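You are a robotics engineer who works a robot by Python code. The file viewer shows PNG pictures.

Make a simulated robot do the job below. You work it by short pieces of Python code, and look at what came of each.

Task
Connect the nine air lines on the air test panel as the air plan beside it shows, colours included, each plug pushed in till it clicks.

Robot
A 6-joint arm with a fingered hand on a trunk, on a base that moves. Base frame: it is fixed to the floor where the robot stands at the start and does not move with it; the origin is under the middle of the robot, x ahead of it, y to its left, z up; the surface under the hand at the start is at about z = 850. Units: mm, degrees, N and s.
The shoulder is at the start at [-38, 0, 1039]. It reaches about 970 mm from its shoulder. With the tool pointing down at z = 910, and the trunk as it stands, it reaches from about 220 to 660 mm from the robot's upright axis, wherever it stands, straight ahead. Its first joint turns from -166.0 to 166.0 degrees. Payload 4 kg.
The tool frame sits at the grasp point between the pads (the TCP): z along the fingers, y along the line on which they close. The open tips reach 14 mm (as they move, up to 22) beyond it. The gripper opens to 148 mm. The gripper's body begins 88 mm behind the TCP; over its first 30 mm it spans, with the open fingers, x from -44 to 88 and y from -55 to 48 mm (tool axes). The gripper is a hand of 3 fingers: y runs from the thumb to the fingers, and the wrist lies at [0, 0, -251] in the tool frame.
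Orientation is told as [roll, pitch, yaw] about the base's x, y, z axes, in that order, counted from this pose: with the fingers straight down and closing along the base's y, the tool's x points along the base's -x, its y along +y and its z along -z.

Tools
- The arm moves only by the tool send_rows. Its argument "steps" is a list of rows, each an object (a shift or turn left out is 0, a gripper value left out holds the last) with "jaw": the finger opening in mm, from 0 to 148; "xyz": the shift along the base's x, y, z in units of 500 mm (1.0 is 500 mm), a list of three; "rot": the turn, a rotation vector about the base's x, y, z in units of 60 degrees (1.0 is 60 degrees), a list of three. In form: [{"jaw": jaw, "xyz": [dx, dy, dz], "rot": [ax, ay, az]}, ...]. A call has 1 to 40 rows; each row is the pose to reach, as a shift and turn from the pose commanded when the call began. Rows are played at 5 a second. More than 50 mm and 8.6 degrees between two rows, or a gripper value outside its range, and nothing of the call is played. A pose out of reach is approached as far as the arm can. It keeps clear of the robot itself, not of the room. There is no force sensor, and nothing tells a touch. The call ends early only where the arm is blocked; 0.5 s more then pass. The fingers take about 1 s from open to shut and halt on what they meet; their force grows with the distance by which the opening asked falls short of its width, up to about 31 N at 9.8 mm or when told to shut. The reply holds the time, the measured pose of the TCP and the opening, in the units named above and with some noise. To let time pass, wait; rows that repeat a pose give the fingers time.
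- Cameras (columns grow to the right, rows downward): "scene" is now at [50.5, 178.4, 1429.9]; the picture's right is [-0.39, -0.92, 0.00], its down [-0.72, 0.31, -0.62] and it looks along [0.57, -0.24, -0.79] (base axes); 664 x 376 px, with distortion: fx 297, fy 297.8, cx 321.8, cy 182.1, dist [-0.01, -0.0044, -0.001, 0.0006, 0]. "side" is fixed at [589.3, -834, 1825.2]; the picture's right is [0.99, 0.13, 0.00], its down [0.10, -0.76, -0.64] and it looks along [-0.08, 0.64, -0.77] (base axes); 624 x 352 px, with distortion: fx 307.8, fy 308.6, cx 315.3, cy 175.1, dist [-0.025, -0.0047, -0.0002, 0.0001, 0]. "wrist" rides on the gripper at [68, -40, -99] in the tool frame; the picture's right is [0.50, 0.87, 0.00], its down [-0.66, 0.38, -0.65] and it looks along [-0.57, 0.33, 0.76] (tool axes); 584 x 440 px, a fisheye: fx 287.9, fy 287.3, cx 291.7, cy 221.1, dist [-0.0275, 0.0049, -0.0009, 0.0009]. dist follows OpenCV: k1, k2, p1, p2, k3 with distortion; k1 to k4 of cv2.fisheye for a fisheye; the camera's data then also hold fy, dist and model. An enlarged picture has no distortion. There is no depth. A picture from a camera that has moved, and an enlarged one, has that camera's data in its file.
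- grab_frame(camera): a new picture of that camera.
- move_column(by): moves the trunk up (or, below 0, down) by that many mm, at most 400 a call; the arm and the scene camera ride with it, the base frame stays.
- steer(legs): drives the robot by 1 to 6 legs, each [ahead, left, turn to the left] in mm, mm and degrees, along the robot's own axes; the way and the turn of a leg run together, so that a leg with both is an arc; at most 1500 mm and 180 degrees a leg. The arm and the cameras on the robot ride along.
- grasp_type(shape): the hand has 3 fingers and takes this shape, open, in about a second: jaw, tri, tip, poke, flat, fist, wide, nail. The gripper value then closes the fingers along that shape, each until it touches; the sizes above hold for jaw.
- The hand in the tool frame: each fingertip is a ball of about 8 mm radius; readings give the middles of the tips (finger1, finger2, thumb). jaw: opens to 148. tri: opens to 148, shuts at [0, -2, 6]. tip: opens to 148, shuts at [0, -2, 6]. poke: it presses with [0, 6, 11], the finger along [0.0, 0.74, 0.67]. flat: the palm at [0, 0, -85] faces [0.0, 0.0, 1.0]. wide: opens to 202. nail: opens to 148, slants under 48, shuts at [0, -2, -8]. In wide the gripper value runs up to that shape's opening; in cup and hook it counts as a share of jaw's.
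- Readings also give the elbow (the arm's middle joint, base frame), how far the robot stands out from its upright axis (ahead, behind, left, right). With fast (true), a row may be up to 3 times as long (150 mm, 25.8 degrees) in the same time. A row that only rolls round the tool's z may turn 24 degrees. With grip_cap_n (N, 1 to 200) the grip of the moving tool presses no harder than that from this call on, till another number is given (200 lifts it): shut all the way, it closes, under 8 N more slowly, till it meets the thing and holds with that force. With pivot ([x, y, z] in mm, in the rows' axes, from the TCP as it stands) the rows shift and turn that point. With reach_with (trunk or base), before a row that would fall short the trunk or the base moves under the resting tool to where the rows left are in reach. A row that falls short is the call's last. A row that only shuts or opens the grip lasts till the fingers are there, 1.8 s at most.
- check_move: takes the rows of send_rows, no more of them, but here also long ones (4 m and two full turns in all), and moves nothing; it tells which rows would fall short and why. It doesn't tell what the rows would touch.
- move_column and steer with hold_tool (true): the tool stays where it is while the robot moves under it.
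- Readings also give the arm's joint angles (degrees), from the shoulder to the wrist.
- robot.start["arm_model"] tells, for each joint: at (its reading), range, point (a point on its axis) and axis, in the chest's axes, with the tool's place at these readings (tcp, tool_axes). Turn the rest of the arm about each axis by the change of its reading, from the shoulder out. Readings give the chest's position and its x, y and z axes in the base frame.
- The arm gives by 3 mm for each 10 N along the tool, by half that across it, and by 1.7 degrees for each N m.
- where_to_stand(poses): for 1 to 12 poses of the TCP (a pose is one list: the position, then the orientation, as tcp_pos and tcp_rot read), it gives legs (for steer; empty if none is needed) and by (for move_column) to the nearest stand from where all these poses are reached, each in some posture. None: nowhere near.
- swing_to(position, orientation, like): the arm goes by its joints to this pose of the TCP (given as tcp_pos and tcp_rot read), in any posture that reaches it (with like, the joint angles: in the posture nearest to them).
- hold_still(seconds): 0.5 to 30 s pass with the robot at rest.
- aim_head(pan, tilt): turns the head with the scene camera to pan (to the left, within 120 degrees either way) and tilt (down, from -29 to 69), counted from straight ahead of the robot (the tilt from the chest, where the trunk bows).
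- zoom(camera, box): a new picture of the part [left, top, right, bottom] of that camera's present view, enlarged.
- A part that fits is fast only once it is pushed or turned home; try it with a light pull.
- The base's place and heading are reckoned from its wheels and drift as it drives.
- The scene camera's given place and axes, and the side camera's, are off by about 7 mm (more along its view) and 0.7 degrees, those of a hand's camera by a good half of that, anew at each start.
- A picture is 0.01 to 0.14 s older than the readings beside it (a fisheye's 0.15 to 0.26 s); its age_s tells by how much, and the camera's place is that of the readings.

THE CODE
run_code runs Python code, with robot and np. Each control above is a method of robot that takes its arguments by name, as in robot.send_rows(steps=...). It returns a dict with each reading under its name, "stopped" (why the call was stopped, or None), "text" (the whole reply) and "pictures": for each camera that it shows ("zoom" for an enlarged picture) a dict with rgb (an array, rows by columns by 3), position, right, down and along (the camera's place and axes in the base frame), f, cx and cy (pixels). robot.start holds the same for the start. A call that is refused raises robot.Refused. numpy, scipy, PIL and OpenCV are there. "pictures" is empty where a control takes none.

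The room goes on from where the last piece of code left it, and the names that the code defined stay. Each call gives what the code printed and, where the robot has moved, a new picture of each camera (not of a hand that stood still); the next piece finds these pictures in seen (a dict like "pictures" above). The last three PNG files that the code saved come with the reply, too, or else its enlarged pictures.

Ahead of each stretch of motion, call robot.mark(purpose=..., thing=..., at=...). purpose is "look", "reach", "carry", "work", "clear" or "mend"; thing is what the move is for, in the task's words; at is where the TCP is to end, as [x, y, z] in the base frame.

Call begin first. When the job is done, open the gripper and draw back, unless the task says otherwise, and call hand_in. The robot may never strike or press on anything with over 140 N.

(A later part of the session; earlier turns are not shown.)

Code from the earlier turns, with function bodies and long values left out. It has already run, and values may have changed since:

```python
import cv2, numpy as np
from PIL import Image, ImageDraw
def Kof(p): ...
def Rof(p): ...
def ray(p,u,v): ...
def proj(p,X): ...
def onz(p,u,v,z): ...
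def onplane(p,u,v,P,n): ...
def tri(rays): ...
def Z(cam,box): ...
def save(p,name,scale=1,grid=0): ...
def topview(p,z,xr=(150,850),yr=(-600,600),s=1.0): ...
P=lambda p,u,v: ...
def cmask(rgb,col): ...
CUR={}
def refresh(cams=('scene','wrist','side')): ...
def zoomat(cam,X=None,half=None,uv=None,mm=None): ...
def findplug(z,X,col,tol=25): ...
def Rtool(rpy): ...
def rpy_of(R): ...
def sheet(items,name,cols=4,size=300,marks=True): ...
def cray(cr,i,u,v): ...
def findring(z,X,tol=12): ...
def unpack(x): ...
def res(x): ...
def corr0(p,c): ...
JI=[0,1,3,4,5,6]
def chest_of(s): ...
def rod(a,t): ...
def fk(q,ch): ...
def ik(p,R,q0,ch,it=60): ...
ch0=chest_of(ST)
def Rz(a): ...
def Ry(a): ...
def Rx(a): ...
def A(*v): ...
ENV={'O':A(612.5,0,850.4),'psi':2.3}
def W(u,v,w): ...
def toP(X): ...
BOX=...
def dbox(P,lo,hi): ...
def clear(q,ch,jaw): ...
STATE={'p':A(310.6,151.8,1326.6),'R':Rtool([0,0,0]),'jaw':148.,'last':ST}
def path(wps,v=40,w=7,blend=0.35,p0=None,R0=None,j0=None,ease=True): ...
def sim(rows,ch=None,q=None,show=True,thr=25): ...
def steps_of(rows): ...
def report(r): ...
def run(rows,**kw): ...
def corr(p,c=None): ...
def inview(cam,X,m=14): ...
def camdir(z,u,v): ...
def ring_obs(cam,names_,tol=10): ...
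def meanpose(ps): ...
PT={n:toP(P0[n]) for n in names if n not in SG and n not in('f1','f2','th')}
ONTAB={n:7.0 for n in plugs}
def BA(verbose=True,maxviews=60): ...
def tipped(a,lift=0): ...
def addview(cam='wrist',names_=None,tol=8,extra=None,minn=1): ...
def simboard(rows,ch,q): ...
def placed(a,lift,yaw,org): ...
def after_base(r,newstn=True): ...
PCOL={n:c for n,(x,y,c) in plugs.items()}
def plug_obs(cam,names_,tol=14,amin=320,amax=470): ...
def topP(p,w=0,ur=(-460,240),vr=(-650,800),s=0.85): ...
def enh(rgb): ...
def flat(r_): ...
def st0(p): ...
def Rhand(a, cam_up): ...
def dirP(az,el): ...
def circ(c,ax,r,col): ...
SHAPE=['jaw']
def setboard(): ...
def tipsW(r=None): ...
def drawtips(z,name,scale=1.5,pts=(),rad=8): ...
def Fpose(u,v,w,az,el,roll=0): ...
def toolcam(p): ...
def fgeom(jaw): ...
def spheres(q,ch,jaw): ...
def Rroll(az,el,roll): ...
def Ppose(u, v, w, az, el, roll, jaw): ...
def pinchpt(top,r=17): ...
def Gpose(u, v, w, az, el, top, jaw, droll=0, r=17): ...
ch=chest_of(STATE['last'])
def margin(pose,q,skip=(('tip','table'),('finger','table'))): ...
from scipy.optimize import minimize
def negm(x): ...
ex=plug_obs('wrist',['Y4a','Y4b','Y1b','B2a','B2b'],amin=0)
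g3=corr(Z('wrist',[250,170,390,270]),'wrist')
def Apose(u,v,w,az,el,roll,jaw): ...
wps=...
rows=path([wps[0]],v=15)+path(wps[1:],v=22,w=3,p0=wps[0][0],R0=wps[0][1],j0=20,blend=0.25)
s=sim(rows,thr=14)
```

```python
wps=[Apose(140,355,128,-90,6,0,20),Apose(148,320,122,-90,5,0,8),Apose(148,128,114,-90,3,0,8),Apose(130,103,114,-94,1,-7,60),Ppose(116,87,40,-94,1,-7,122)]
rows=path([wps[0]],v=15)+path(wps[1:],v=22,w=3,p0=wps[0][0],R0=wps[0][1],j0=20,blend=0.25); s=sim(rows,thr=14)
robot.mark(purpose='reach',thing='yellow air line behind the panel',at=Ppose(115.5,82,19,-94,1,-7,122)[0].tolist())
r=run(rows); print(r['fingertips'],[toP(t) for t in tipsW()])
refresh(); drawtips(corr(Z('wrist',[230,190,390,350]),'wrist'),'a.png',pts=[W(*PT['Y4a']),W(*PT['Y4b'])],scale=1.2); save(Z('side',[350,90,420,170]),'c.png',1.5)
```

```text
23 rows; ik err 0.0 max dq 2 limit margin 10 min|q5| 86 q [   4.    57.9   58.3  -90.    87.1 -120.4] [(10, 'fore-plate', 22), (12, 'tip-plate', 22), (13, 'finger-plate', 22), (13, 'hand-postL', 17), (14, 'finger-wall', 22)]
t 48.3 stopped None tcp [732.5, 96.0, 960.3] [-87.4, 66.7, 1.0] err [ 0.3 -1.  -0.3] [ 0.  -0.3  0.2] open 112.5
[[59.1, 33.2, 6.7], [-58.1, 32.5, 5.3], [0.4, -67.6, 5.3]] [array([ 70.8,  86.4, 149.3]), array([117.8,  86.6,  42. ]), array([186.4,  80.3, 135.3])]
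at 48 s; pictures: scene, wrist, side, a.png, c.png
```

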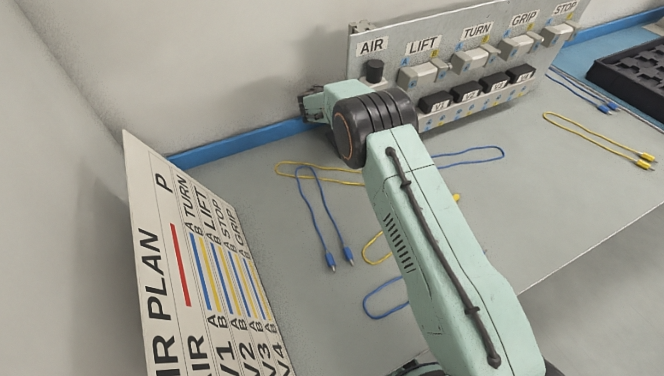

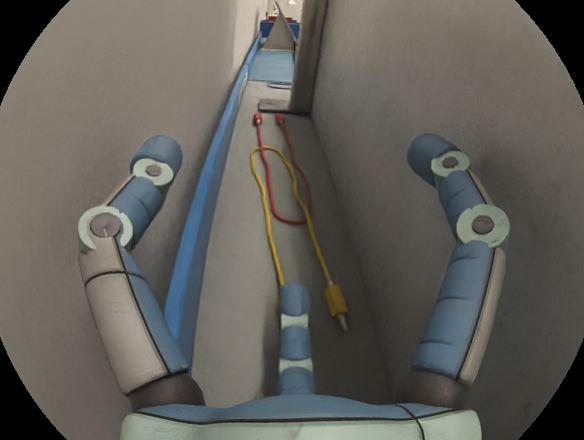

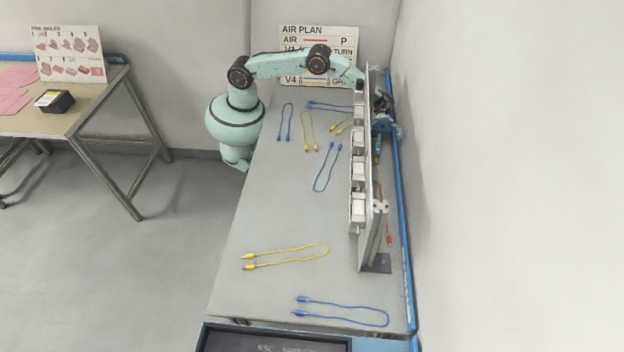

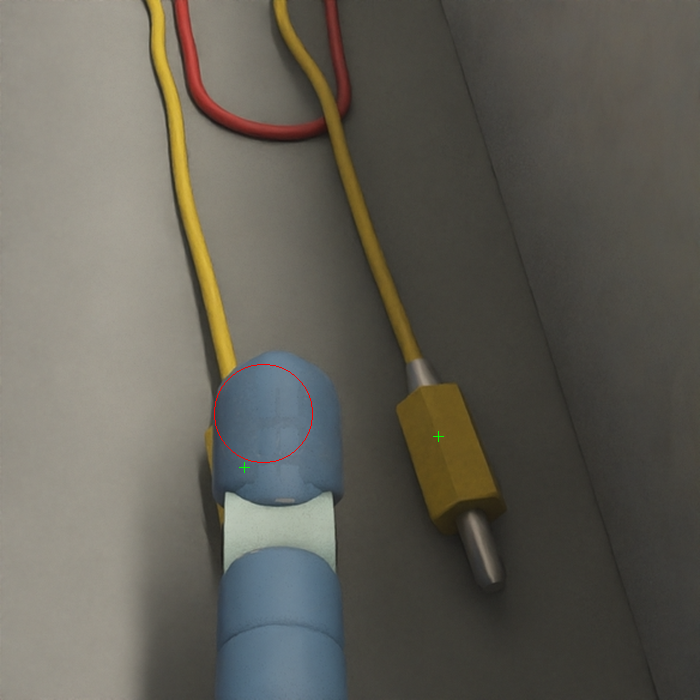

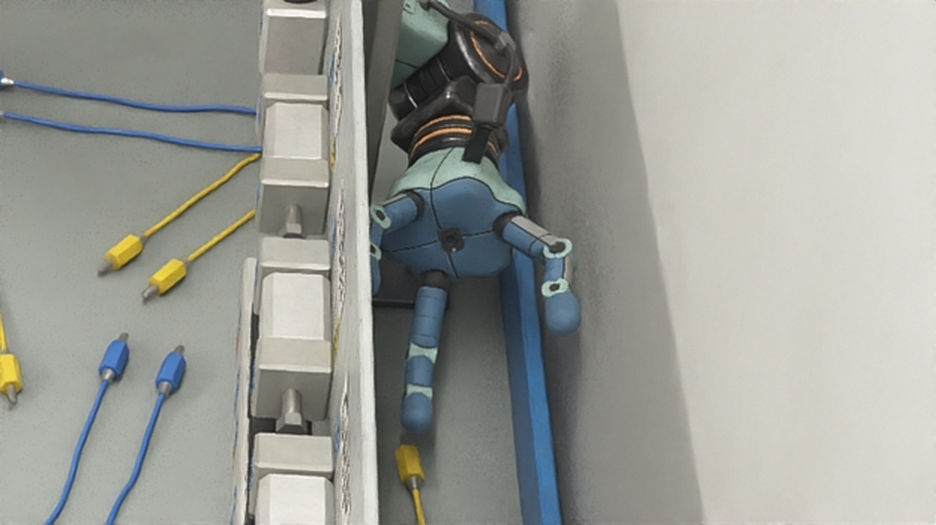

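```python
rows=path([Ppose(116,82,27,-94,1,-7,122),Ppose(116,81.5,16.5,-94,1,-7,122)],v=6); sim(rows,thr=10)
r=run(rows); print(r['fingertips'],[toP(t) for t in tipsW()])
s1=Z('side',[360,125,400,170])
robot.mark(purpose='work',thing='yellow air line behind the panel',at=Ppose(116,106,16.5,-94,1,-7,122)[0].tolist())
rows=path([Ppose(117,106,16.5,-94.5,1,-7,122)],v=7); sim(rows,thr=10)
r=run(rows); print(r['fingertips'],[toP(t) for t in tipsW()])
refresh(); s2=Z('side',[360,125,400,170]); Image.fromarray(np.hstack([s1['rgb'][:,150:480],s2['rgb'][:,150:480]])).resize((1320,700),Image.LANCZOS).save('b.png')
drawtips(corr(Z('wrist',[230,190,390,350]),'wrist'),'a.png',scale=1.2)
```

```text
6 rows; ik err 0.0 max dq 1 limit margin 28 min|q5| 87 q [   4.4   60.6   56.8  -90.2   86.7 -119.1] [(5, 'fore-plate', 5), (6, 'finger-table', 5), (7, 'tip-table', 5)]
t 50.1 stopped None tcp [732.1, 91.5, 938.2] [-87.0, 66.6, 1.4] err [-0.3  0.   1.1] [ 0.2 -0.4  0.2] open 120.4
[[60.2, 34.0, 6.5], [-55.6, 32.6, 6.9], [-0.1, -69.2, 6.1]] [array([ 68.9,  82. , 127.8]), array([116.2,  80.7,  22.1]), array([187.4,  74.9, 113.4])]
5 rows; ik err 0.0 max dq 1 limit margin 26 min|q5| 87 q [   2.4   60.8   56.3  -89.    88.9 -119.4] [(6, 'finger-table', 0), (7, 'tip-table', 0), (8, 'fore-plate', 0)]
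t 51.6 stopped None tcp [731.5, 113.6, 936.7] [-87.0, 66.7, 0.9] err [-0.9 -2.3 -0.4] [ 0.2 -0.3  0.2] open 123.7
[[60.2, 34.0, 6.5], [-64.4, 35.5, 4.5], [-0.1, -69.2, 6.1]] [array([ 69.3, 104.6, 126.4]), array([117.4, 105.4,  11.4]), array([187.7,  96.4, 111.8])]
at 52 s; pictures: scene, wrist, side, b.png, a.png
```

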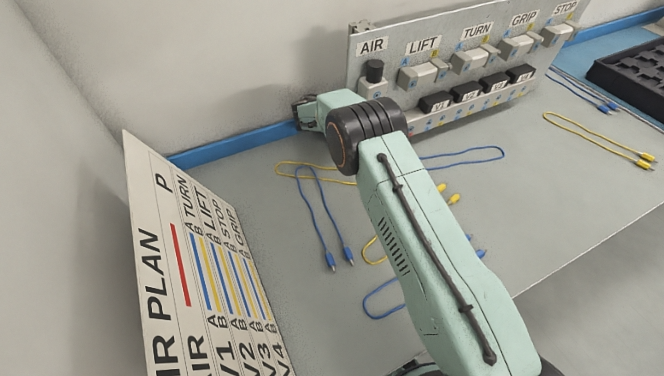

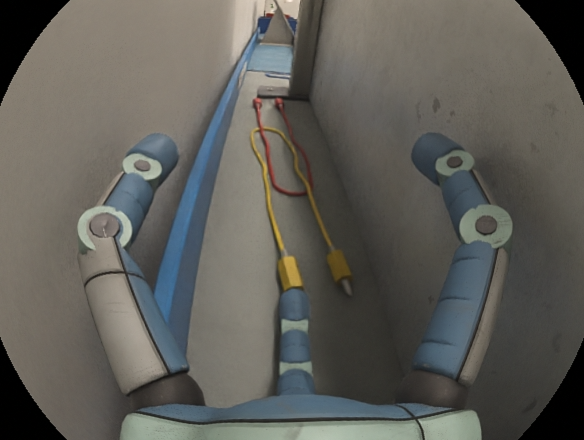

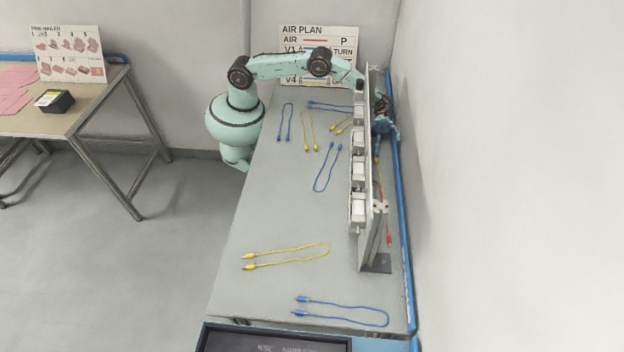

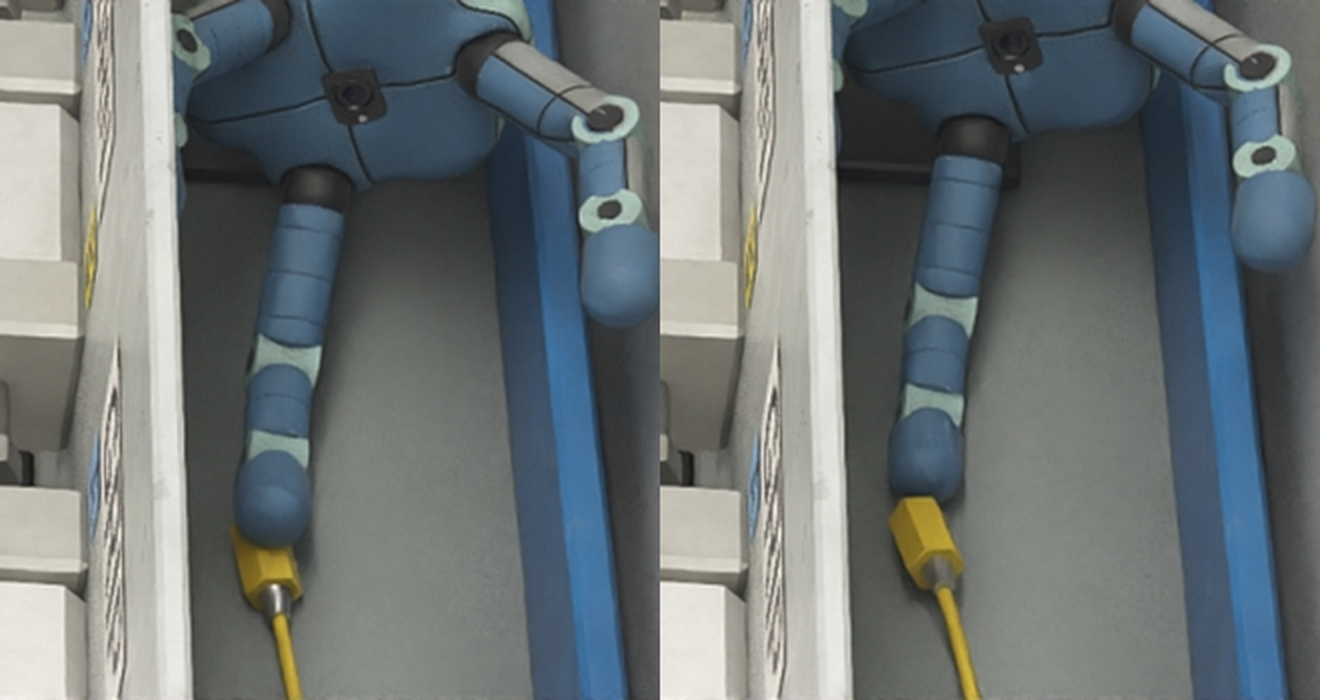

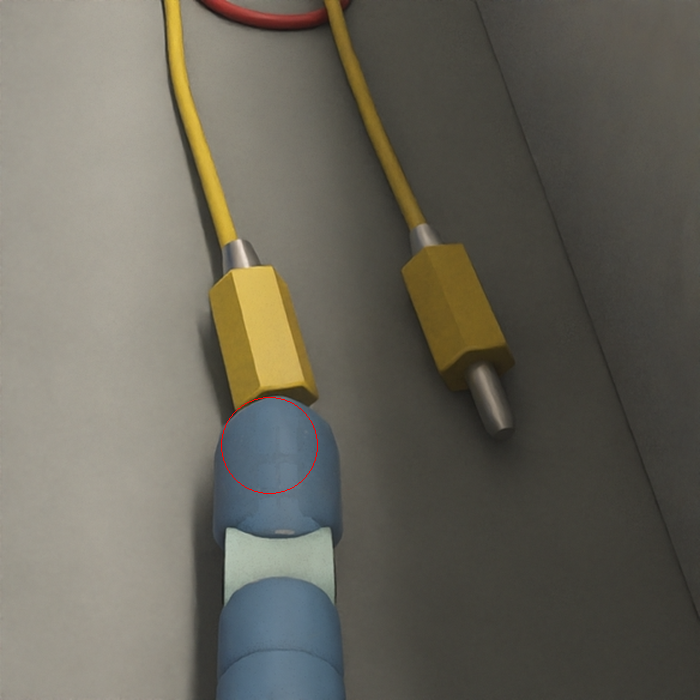

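```python
robot.mark(purpose='mend',thing='yellow air line behind the panel',at=Ppose(115,110,30,-94,0,-7,134)[0].tolist())
rows=path([Ppose(116,112,30,-94,0,-7,134)],v=7); sim(rows,thr=10)
r=run(rows); print(r['fingertips'],[toP(t) for t in tipsW()])
refresh(); z=corr(Z('wrist',[230,190,390,350]),'wrist'); drawtips(z,'a.png',scale=1.2); topP(z,w=7,ur=(45,190),vr=(20,130),s=6).save('b.png')
```

```text
4 rows; ik err 0.0 max dq 1 limit margin 25 min|q5| 89 q [   1.7   58.5   58.5  -89.8   89.7 -119.5] [(5, 'hand-postL', 3), (8, 'tip-plate', 3), (9, 'finger-table', 0), (9, 'tip-table', 0), (9, 'tip-wall', 3)]
t 53.2 stopped None tcp [732.1, 123.0, 955.6] [-90.0, 67.2, -1.8] err [ 0.2 -0.1 -0.8] [ 0.   0.2 -0.2] open 131.8
[[64.7, 38.5, 5.6], [-64.3, 37.6, 5.7], [0.7, -75.5, 5.5]] [array([ 64.9, 116.1, 148.3]), array([115.6, 112.2,  29.7]), array([194.5, 106.6, 133.5])]
at 53 s; pictures: scene, wrist, side, a.png, b.png
```

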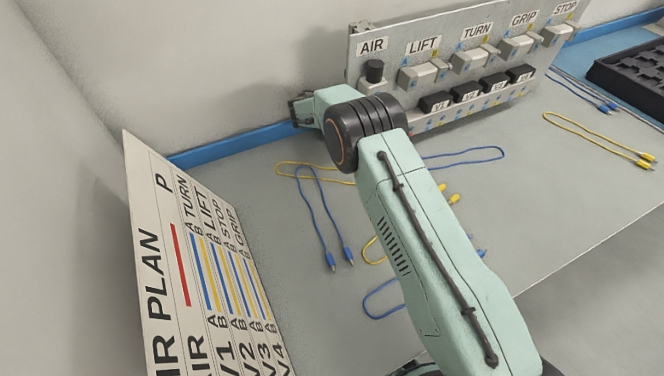

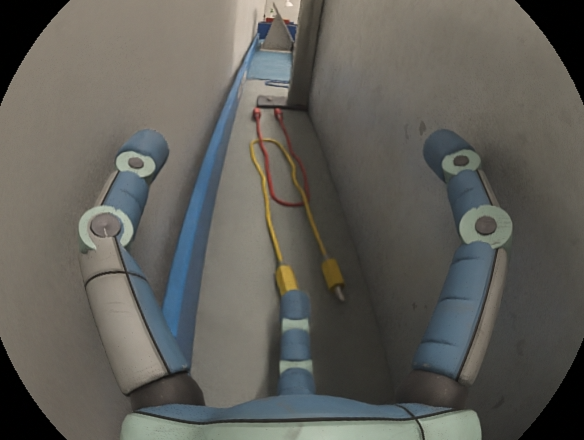

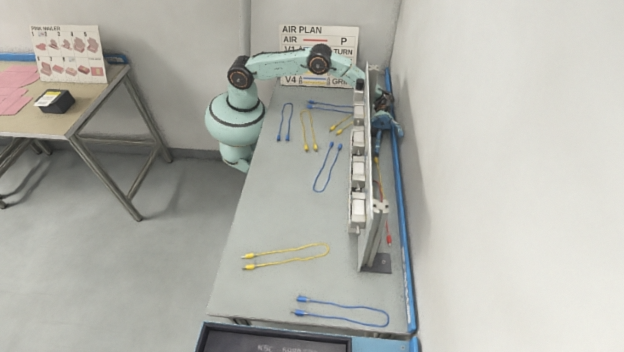

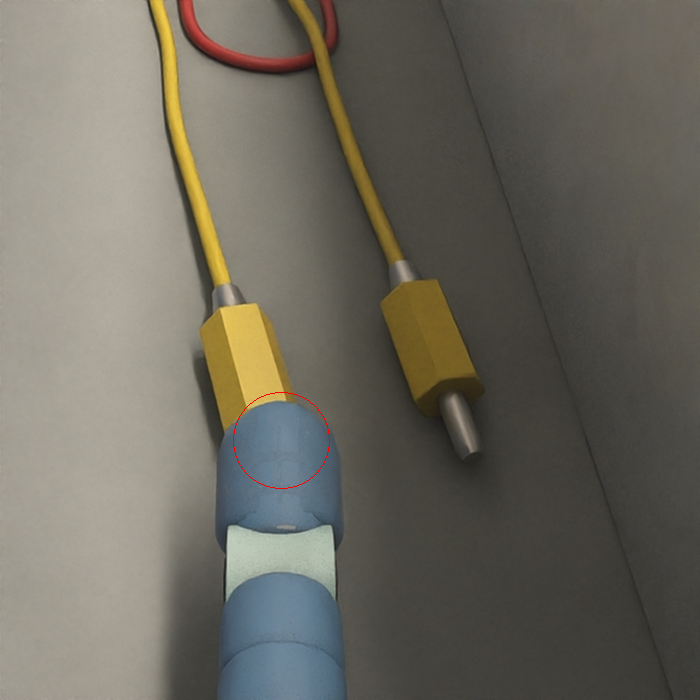

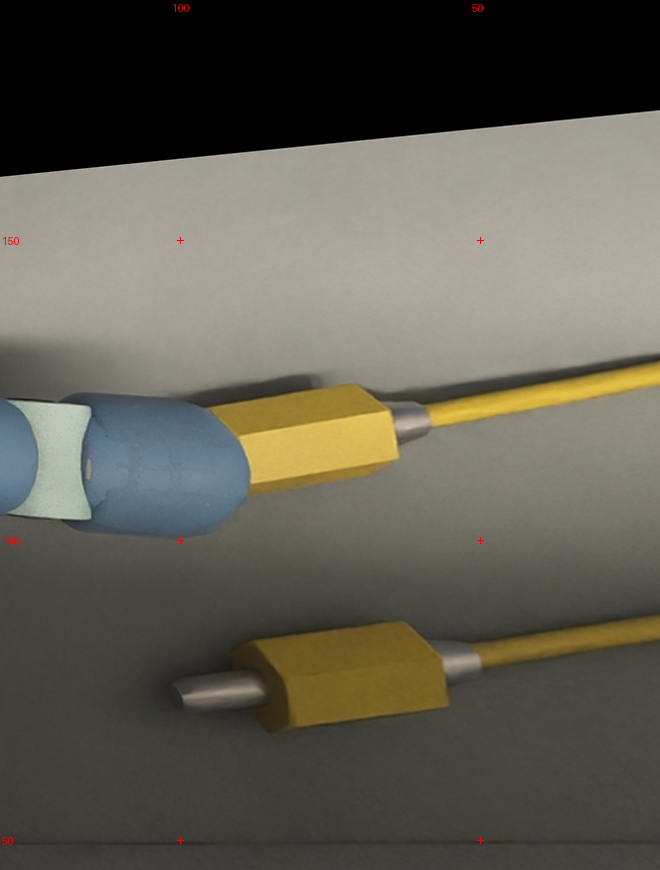

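```python
rows=path([Ppose(117.3,79,29,-94.5,0,-6,134),Ppose(117.3,78.5,18.5,-94.5,0,-6,134)],v=6,blend=0.2); sim(rows,thr=10)
r=run(rows); print(r['fingertips'],[toP(t) for t in tipsW()])
s1=Z('side',[360,125,400,170])
robot.mark(purpose='work',thing='yellow air line behind the panel',at=Ppose(117.3,96,18.5,-95,0,-6,134)[0].tolist())
rows=path([Ppose(117.3,94,18.5,-95,0,-6,134)],v=5); sim(rows,thr=10)
r=run(rows); print(r['fingertips'],[toP(t) for t in tipsW()])
refresh(); s2=Z('side',[360,125,400,170]); Image.fromarray(np.hstack([s1['rgb'][:,150:480],s2['rgb'][:,150:480]])).resize((1320,700),Image.LANCZOS).save('b.png')
drawtips(corr(Z('wrist',[230,190,390,350]),'wrist'),'a.png',scale=1.2)
```

```text
9 rows; ik err 0.0 max dq 1 limit margin 25 min|q5| 88 q [   4.6   60.8   55.6  -90.8   87.6 -119. ] [(4, 'fore-plate', 8), (7, 'hand-postL', 0), (8, 'tip-plate', 7), (9, 'tip-table', 8), (9, 'tip-wall', 0)]
t 55.4 stopped None tcp [733.9, 90.9, 947.0] [-89.9, 66.0, -1.8] err [0.5 1.2 1.9] [ 0.  -0.   0.2] open 131.8
[[64.7, 38.5, 5.6], [-64.6, 36.8, 5.9], [0.7, -75.5, 5.5]] [array([ 64.4,  84.1, 138.4]), array([118.4,  79.8,  21. ]), array([194.2,  74.4, 126.3])]
5 rows; ik err 0.0 max dq 0 limit margin 26 min|q5| 88 q [   3.3   61.1   55.1  -89.8   89.1 -119.3] [(6, 'fore-plate', 0), (8, 'tip-plate', 0), (9, 'tip-table', 0), (10, 'tip-wall', 0)]
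t 56.9 stopped None tcp [731.9, 105.2, 944.6] [-90.0, 65.9, -2.4] err [-0.9  0.1 -0.5] [-0.  -0.1  0.2] open 133.4
[[64.7, 38.5, 5.6], [-64.5, 35.7, 5.6], [0.7, -75.5, 5.5]] [array([ 63. ,  99.1, 135.9]), array([118.1,  94.4,  19.1]), array([192.7,  88.2, 124.1])]
at 57 s; pictures: scene, wrist, side, b.png, a.png
```

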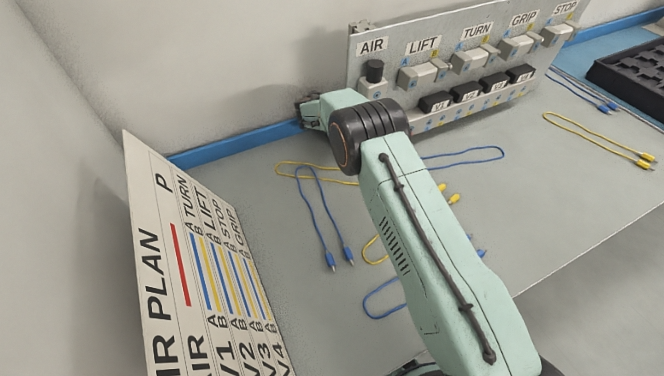

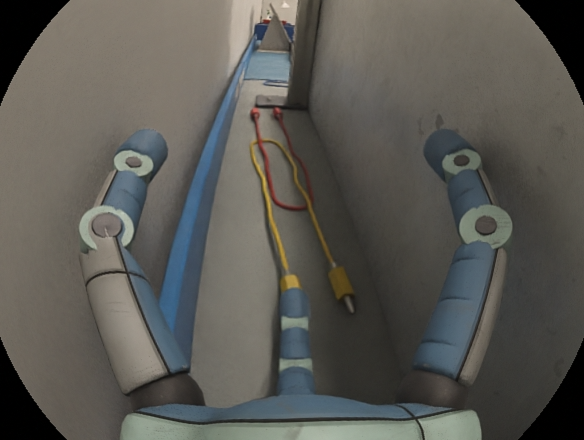

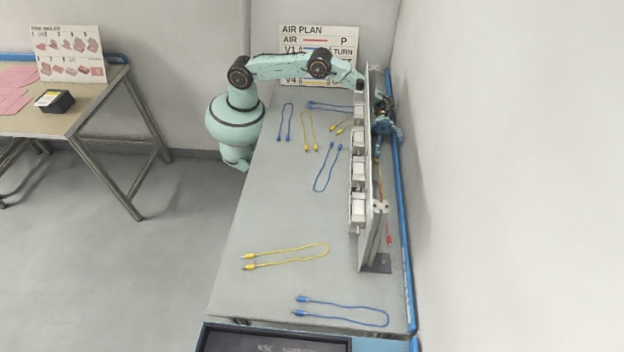

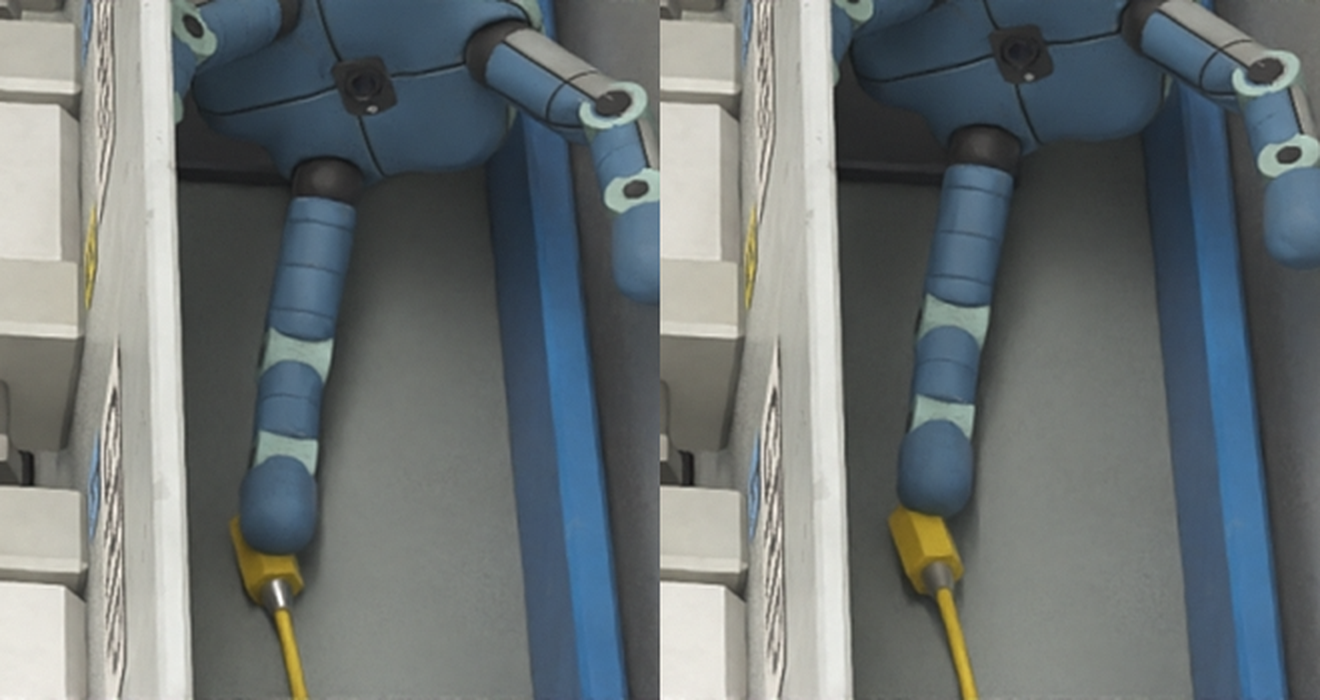

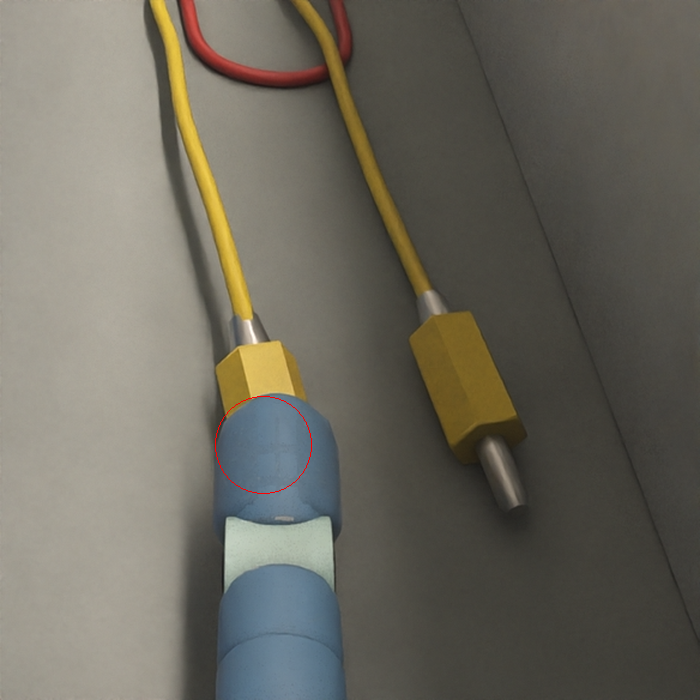

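```python
def fgeom(jaw):
    r=8+jaw/2; return r,np.interp(r,[8,18,31,58,70,82],[37,45.5,55,66,68,65]),np.interp(r,[8,31,58,82],[22.5,45,64,77]),np.interp(r,[8,31,82],[-41.5,-44,-49.5])
chN=chest_of(STATE['last']); qn=np.array(STATE['last']['joint angles'])[JI]; print('shoulder',toP(fk(qn,chN)[2][1]))
def chest_at(u,v,head):
    rel=chN[0]-A(*STATE['last']['robot x, y, heading'][:2],0); rel[:2]=[-67,0]; Q=Rz(ENV['psi']+head); b=W(u,v,0); b[2]=0
    return b+Q@rel,Q@ch0[1]
def opt_pinch(top,v,chx,x0,q1,jaw=24,w=10.5,ulim=(105,130)):
    global ch; ch=chx
    def f(x):
        p=Gpose(np.clip(x[0],*ulim),v,w,x[1],x[2],top,jaw,np.clip(x[3],-12,12)); q,e=ik(p[0],p[1],q1,ch); c=clear(q,ch,jaw)
        c[('finger','table')]+=6; c[('hand','table')]+=2; c.pop(('tip','table')); f.c=c
        return -min(c.values())+e
    o=minimize(f,x0,method='Nelder-Mead',options=dict(maxfev=160,initial_simplex=np.vstack([x0,x0+np.diag([3,-3,3,4.])]))); f(o.x)
    print(top,v,o.x,round(-o.fun,1),[(k,round(d,1)) for k,d in sorted(f.c.items(),key=lambda t:t[1])[:5]]); return o.x
for nm,chx,dq in[('here',chN,0),('left',chest_at(-470,530,55),55)]:
    print(nm,toP(fk(qn,chx)[2][1]))
    for v in(88,101):
        opt_pinch('th',v,chx,A(117,-101,21,-8),qn+A(dq,0,0,0,0,55))
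```

```text
shoulder [-515.7  414.3  186.6]
here [-515.7  414.3  186.6]
th 88 [119.4 -99.   15.7  -5.3] 0.6 [(('cam', 'plate'), np.float64(0.6)), (('finger', 'table'), np.float64(0.6)), (('hand', 'rail'), np.float64(0.6)), (('fore', 'plate'), np.float64(0.7)), (('hand', 'table'), np.float64(2.0))]
th 101 [121.5 -99.8  21.7  -5.6] 2.7 [(('fore', 'plate'), np.float64(2.7)), (('finger', 'table'), np.float64(2.7)), (('hand', 'rail'), np.float64(2.7)), (('cam', 'plate'), np.float64(2.7)), (('drum', 'wall'), np.float64(6.6))]
left [-491.5  499.3  186.6]
th 88 [ 119.4 -102.4   28.    -7.5] 4.2 [(('finger', 'table'), np.float64(4.2)), (('cam', 'plate'), np.float64(4.2)), (('drum', 'wall'), np.float64(4.2)), (('fore', 'plate'), np.float64(4.3)), (('hand', 'rail'), np.float64(5.5))]
th 101 [ 124.7 -101.7   33.1  -11.8] 4.5 [(('finger', 'table'), np.float64(4.5)), (('finger', 'rail'), np.float64(4.5)), (('hand', 'rail'), np.float64(4.5)), (('fore', 'plate'), np.float64(4.6)), (('drum', 'wall'), np.float64(4.8))]
at 57 s; pictures: none, as the robot has not moved
```

```python
robot.mark(purpose='look',thing='room round the base',at=STATE['p'].tolist())
r=robot.aim_head(pan=45,tilt=69); STATE['last']=r
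```

```text
at 59 s; pictures: scene, wrist, side
```

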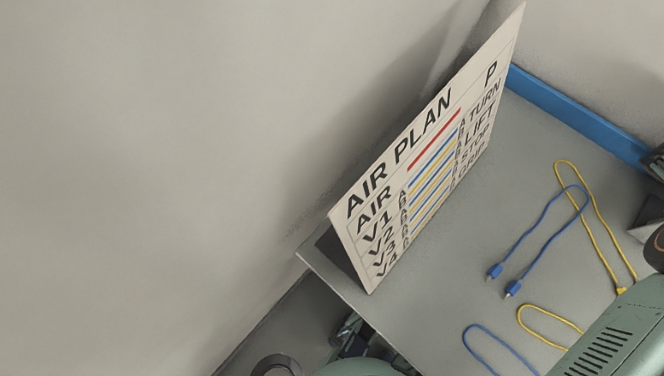

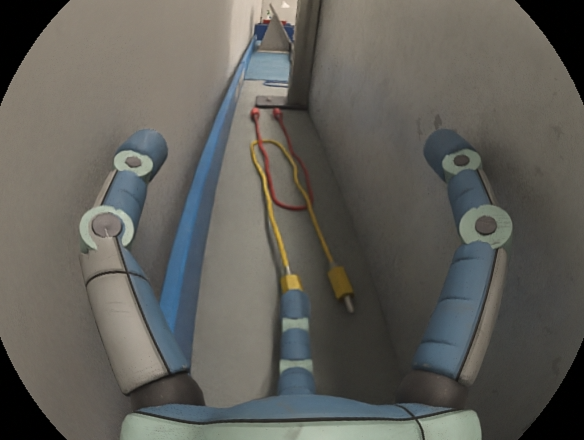

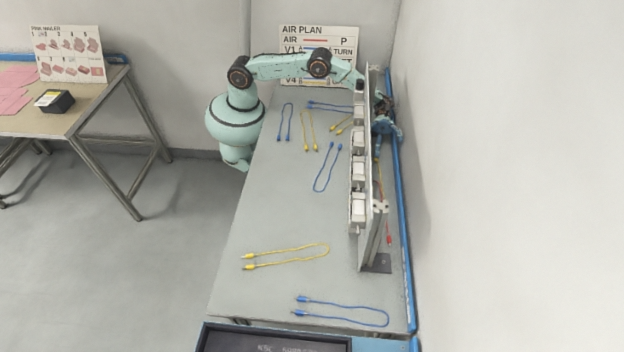

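```python
refresh(); z=corr(Z('scene',[210,270,420,376]),'scene'); im=np.clip((z['rgb']/255.)**0.7*270,0,255).astype(np.uint8); save(im,'a.png',1.7)
print(toP(z['position']))
for nm,uv,zs in [('floorwall',(215,373),(0,)),('floorwall',(300,278),(0,)),('leg foot',(335,343),(0,)),('round',(277,366),(100,700,1000,1200))]:
    print(nm,[toP(onz(corr(CUR['scene'],'scene'),*uv,zz_)) for zz_ in zs])
z2=Z('side',[190,0,290,200]); save(z2,'b.png',1.7)
```

```text
[-444.7  662.1  563.1]
floorwall [array([-951.7,  798.2, -852. ])]
floorwall [array([-445.1,  801.2, -852. ])]
leg foot [array([-533.8,  509. , -852. ])]
round [array([-737.7,  631.3, -752. ]), array([-604. ,  645.3, -152. ]), array([-537.2,  652.4,  148. ]), array([-492.6,  657. ,  348. ])]
at 59 s; pictures: a.png, b.png
```

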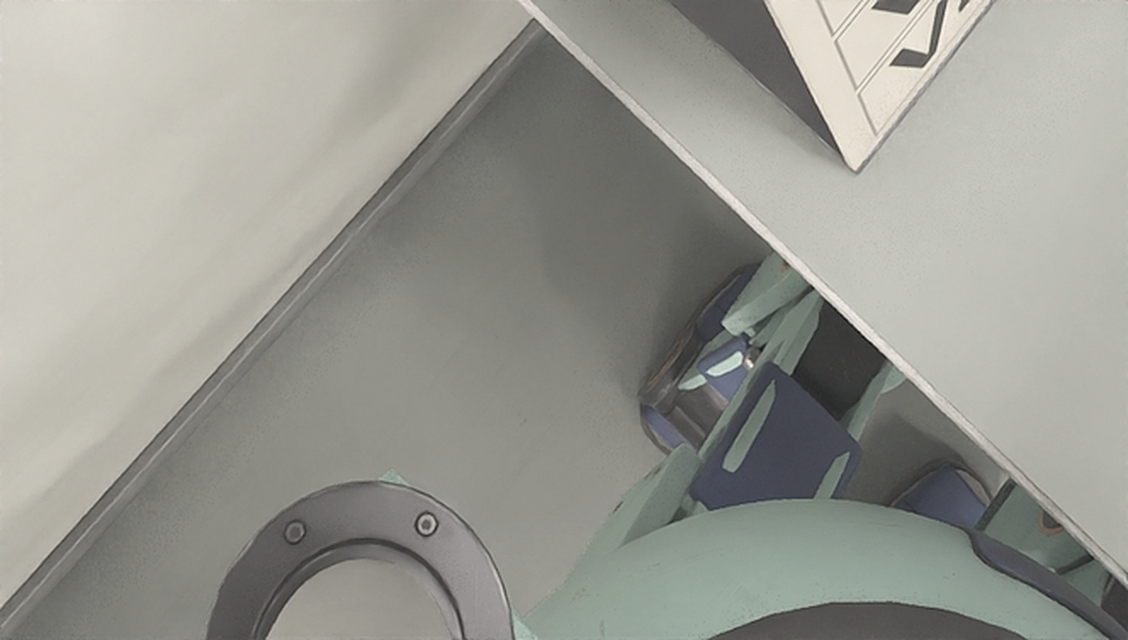

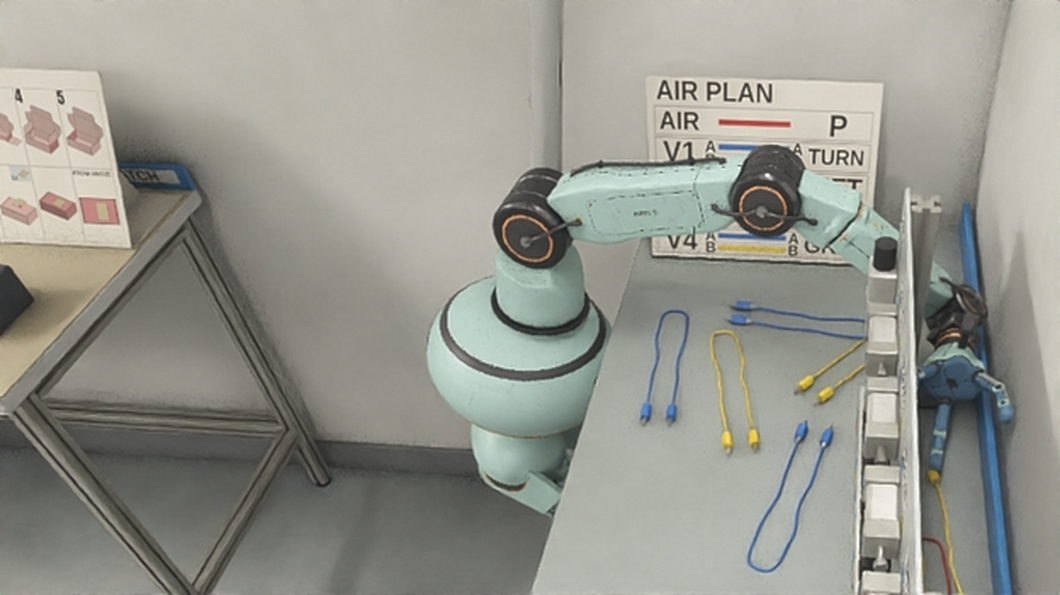

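```python
print(STATE['last']['stands out'],STATE['last']['head pan, tilt'],STATE['last']['robot x, y, heading'])
print(robot.start['text'][-300:])
```

```text
[698.0, 311.0, 404.0, 306.0] [45.0, 68.7] [112.1, 390.5, 0.1]
8]
elbow: [44.0, 9.8, 1404.8]
trunk travel left (down, up): [-190.0, 127.0]
robot x, y, heading: [-2.1, -2.5, -0.1]
stands out: [393.0, 311.0, 355.0, 260.0]
chest position: [-67.1, 0.3, 1044.4]
chest axes: [[0.9832, 0.0, -0.1825], [0.0, 1.0, 0.0], [0.1825, 0.0, 0.9832]]
head pan, tilt: [-23.2, 52.0]
at 59 s; pictures: none, as the robot has not moved
```

```python
robot.mark(purpose='mend',thing='yellow air line behind the panel',at=W(144,120,118).tolist())
rows=path([Ppose(117.5,100,34,-95,0,-6,120),Apose(144,120,118,-93,6,0,24)],v=12); sim(rows,thr=12)
r=run(rows)
r=robot.aim_head(pan=-88,tilt=45); STATE['last']=r; print(r['stands out'])
```

```text
6 rows; ik err 0.0 max dq 1 limit margin 26 min|q5| 86 q [   1.5   57.1   54.2  -85.1   86.  -118.4] [(10, 'finger-wall', 2), (10, 'tip-plate', 0), (11, 'drum-wall', 5), (11, 'finger-plate', 0)]
t 60.3 stopped None tcp [750.1, 125.4, 968.9] [-77.7, 59.5, 10.3] err [-0.1 -1.2 -1.1] [0.2 0.1 0.2] open 36.4
[692.0, 311.0, 314.0, 282.0]
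at 63 s; pictures: scene, wrist, side
```

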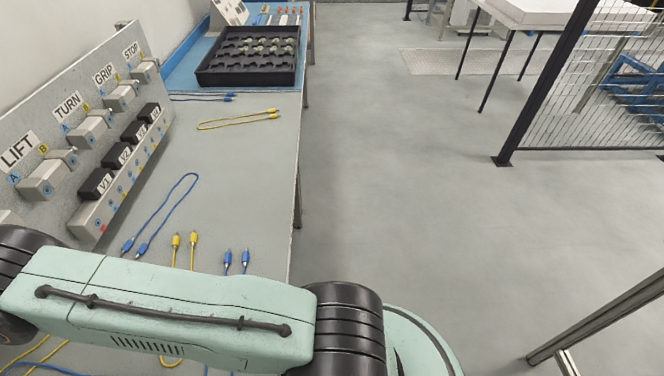

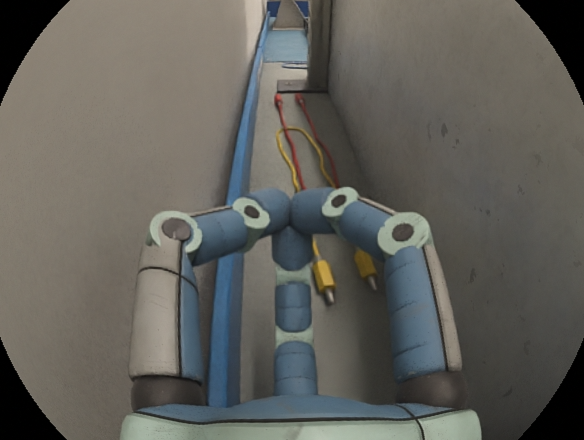

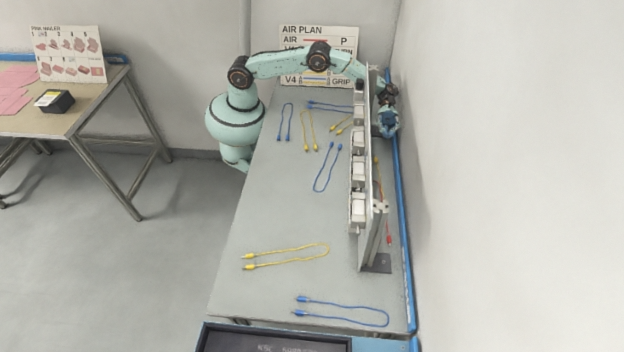

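```python
print(STATE['last']['fingertips'],STATE['last']['opening'])
robot.mark(purpose='reach',thing='yellow air line behind the panel',at=STATE['p'].tolist())
r=robot.steer(legs=[[0,66,0]],hold_tool=True); after_base(r); print(r['fingertips'],r['opening'])
refresh()
for n in('Y4a',):
    z=corr(zoomat('wrist',W(*PT[n]),mm=40)); f=findplug(z,W(*PT[n]),'y'); print(toP(onz(z,*f[0],ENV['O'][2]+7)))
save(z,'a.png')
```

```text
[[5.8, 1.3, 0.5], [-5.7, 1.7, -0.2], [-0.3, -11.0, 1.0]] 20.4
{'t': 65.8, 'stopped': "stopped in leg 1: the robot was blocked (the scanner: something stands in the base's way); the commanded pose is now the measured one", 'tcp_pos': [749.7, 125.1, 968.5], 'tcp_rot': [-77.6, 59.6, 10.3], 'robot x, y, heading': [119.0, 428.8, -0.0], 'chest position': [49.2, 429.0, 1044.9], 'chest axes': [[0.9832, 0.0013, -0.1825], [-0.0013, 1.0, 0.0], [0.1825, 0.0002, 0.9832]], 'trunk travel left (down, up)': [-190.0, 127.0], 'stands out': [694.0, 311.0, 314.0, 322.0]}
[[17.1, 9.4, 6.8], [-17.0, 10.1, 5.9], [-0.1, -19.7, 6.1]] 22.9
[116.9  80.5   7. ]
at 66 s; pictures: scene, wrist, side, a.png
```

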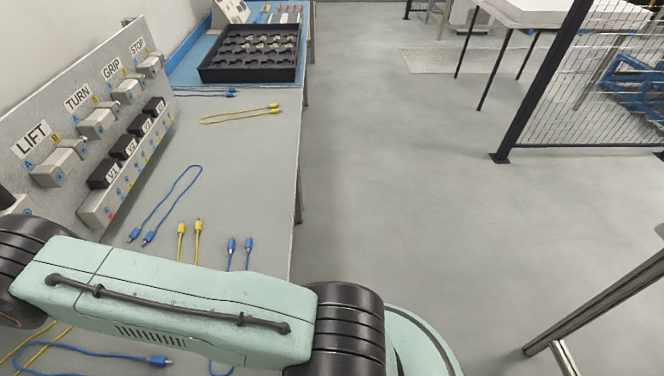

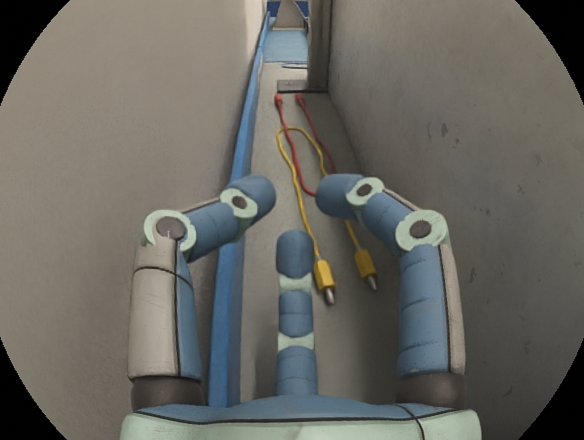

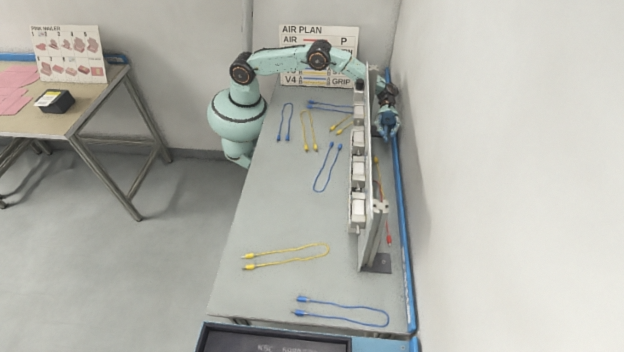

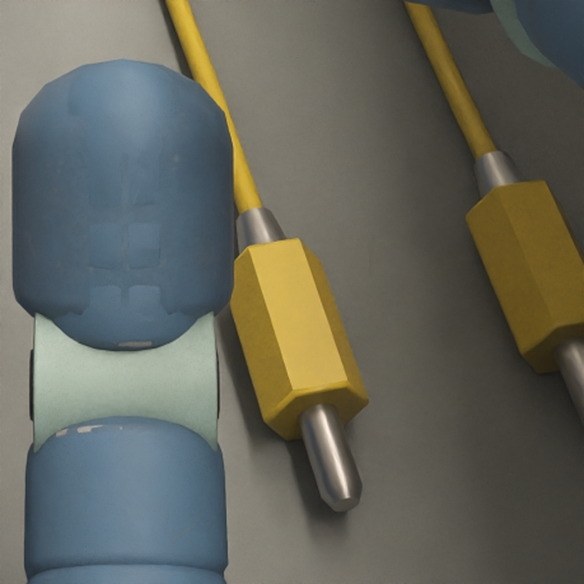

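```python
PT['Y4a2']=A(117,80,7);ONTAB['Y4a2']=7.;PCOL['Y4a2']='y'
PT['Ro']=A(146,-300,7);PT['Ri']=A(106,-303,7)
for n in('Ro','Ri'): ONTAB[n]=7.;PCOL[n]='r'
addview('scene',extra=plug_obs('scene',['B1a','B1b','Y1a','Y1b','B3a','B3b','Y3a','Y3b'],amin=0))
ex=plug_obs('wrist',['Y4a2','Y4b'],amin=0); addview('wrist',names_=['AIR'],extra=ex); BA(); setboard(); print(PT['Y4a2'],PT['Y4b'])
z=corr(zoomat('wrist',W(*PT['Y4a2']),mm=40)); 
chN=chest_of(STATE['last']); qn=np.array(STATE['last']['joint angles'])[JI]; print('shoulder',toP(fk(qn,chN)[2][1]),qn)
for v in(86,89):
    for jw,w_ in((22,10.5),(22,11.5)): opt_pinch('th',v,chN,A(117,-101,23,-7),qn+A(0,0,0,0,0,55),jaw=jw,w=w_,ulim=(115,119))
```

```text
scene rings ['LA', 'LB', 'TA', 'TB', 'GA', 'P', 'V1A', 'V1B', 'GB', 'SA', 'SB', 'V2A', 'V2B', 'V3A', 'V3B', 'V4A', 'V4B', 'B1a', 'B1b', 'Y1a', 'Y1b', 'B3a', 'B3b', 'Y3a', 'Y3b']
wrist rings ['Y4a2', 'Y4b']
cost 41.5 n 175 worst [('TL', 2, 2.7), ('Y4a', 2, 1.7), ('Y1b', 10, 1.4)] wrist [-1.86 -4.82 -8.41 -0.03  0.11 -0.01] sta [611.37   1.36   2.57] oz 851.5 rows 73.1 213.4 last e [ 0.27 -0.29 -0.03  0.04  0.04 -0.02]
[116.   78.7   7. ] [77.4 68.8  7. ]
shoulder [-513.   451.1  187.9] [   4.6   57.4   53.5  -86.1   82.9 -119.2]
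th 86 [122.  -99.9  18.3  -6. ] 1.7 [(('hand', 'rail'), np.float64(1.7)), (('fore', 'plate'), np.float64(1.7)), (('cam', 'plate'), np.float64(1.7)), (('finger', 'table'), np.float64(1.8)), (('hand', 'table'), np.float64(6.8))]
th 86 [123.7 -99.4  17.9  -7.2] 2.1 [(('finger', 'table'), np.float64(2.1)), (('fore', 'plate'), np.float64(2.1)), (('cam', 'plate'), np.float64(2.1)), (('hand', 'rail'), np.float64(2.2)), (('hand', 'table'), np.float64(7.3))]
th 89 [ 120.9 -100.8   19.5   -5.6] 2.4 [(('cam', 'plate'), np.float64(2.4)), (('finger', 'table'), np.float64(2.4)), (('hand', 'rail'), np.float64(2.4)), (('fore', 'plate'), np.float64(2.5)), (('drum', 'wall'), np.float64(5.2))]
th 89 [ 122.1 -100.4   19.2   -6.6] 2.8 [(('hand', 'rail'), np.float64(2.8)), (('finger', 'table'), np.float64(2.8)), (('cam', 'plate'), np.float64(2.8)), (('fore', 'plate'), np.float64(2.8)), (('drum', 'wall'), np.float64(6.4))]
at 66 s; pictures: 422_zoom.png, 423_zoom.png, 424_zoom.png
```

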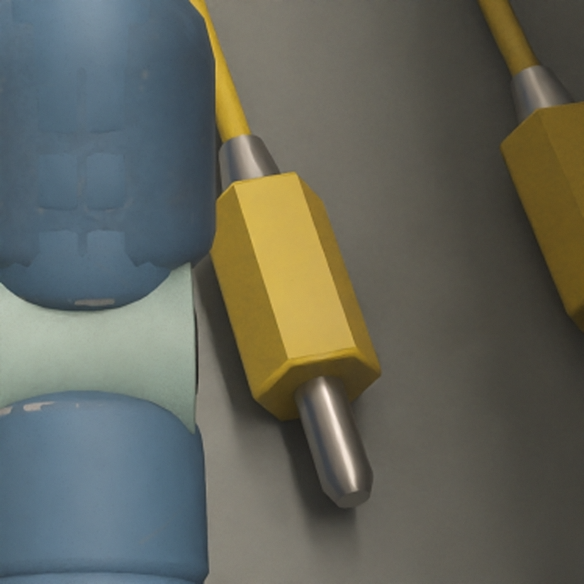

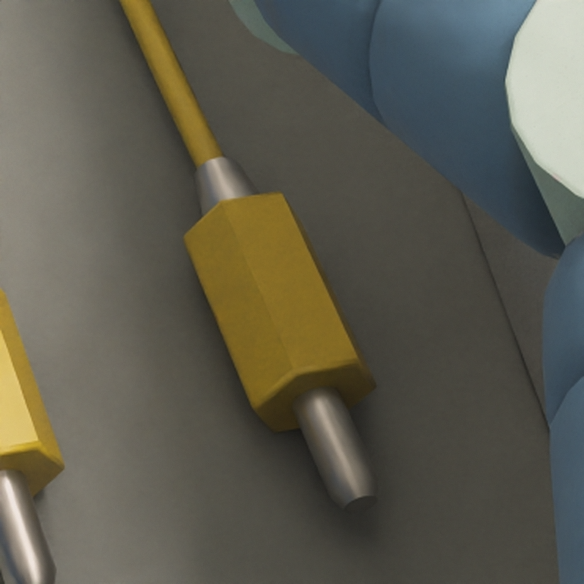

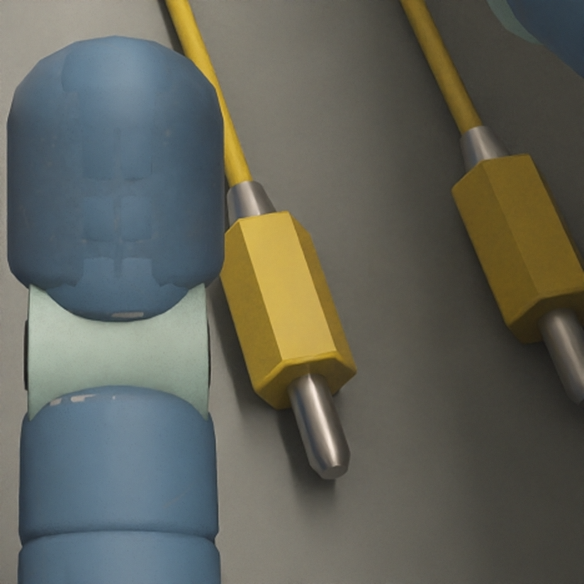

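```python
import inspect
_sph=spheres
def spheres(q,ch,jaw):
    C,r,nm=_sph(q,ch,jaw); i=nm.index('cam'); t,R,_,_=fk(q,ch); C[i]=t+R@A(70,-40,-106); r[i]=18.5; return C,r,nm
def G(u,v,w,az,el,top,jaw,droll=0,r=None): return Gpose(u,v,w,az,el,top,jaw,droll,r=max(17,8+jaw/2) if r is None else r)
x=opt_pinch('th',87.5,chN,A(117,-100,20,-5),qn+A(0,0,0,0,0,55),jaw=22,w=11,ulim=(115,118))
fin=lambda w,jaw,v=87.5,u=117.5: G(u,v,w,-99.5,20.5,'th',jaw,-4.5)
wps=[G(128,100,75,-97,17,'th',32,-20),fin(38,32,90,119)]
rows=path(wps,v=14,w=6); s=sim(rows,thr=10)
sim([fin(13,32)],q=s['q'],thr=10); sim([fin(11,20)],q=s['q'],thr=10)
```

```text
th 87.5 [ 119.9 -100.2   18.    -4.1] 3.1 [(('fore', 'plate'), np.float64(3.1)), (('finger', 'table'), np.float64(3.1)), (('cam', 'plate'), np.float64(3.1)), (('hand', 'rail'), np.float64(3.1)), (('hand', 'table'), np.float64(6.8))]
11 rows; ik err 0.0 max dq 6 limit margin 32 min|q5| 78 q [  8.3  59.9  49.5 -71.2  78.2 -66.8] [(0, 'fore-plate', 10), (3, 'cam-plate', 10), (5, 'drum-wall', 4), (6, 'finger-rail', 8), (9, 'fore-postL', 10)]
1 rows; ik err 0.0 max dq 2 limit margin 37 min|q5| 78 q [  8.5  62.3  48.9 -71.6  77.5 -65.1] [(-2, 'fore-plate', 0), (0, 'finger-table', 0), (1, 'cam-plate', 0), (2, 'tip-table', 0), (7, 'fore-postL', 0), (7, 'hand-rail', 0), (8, 'finger-rail', 0)]
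1 rows; ik err 0.0 max dq 3 limit margin 37 min|q5| 78 q [  8.4  62.8  48.8 -71.7  77.5 -64.8] [(-1, 'finger-table', 0), (-1, 'fore-plate', 0), (1, 'cam-plate', 0), (1, 'tip-table', 0), (7, 'hand-rail', 0), (8, 'fore-postL', 0), (10, 'hand-table', 0)]
at 66 s; pictures: none, as the robot has not moved
```

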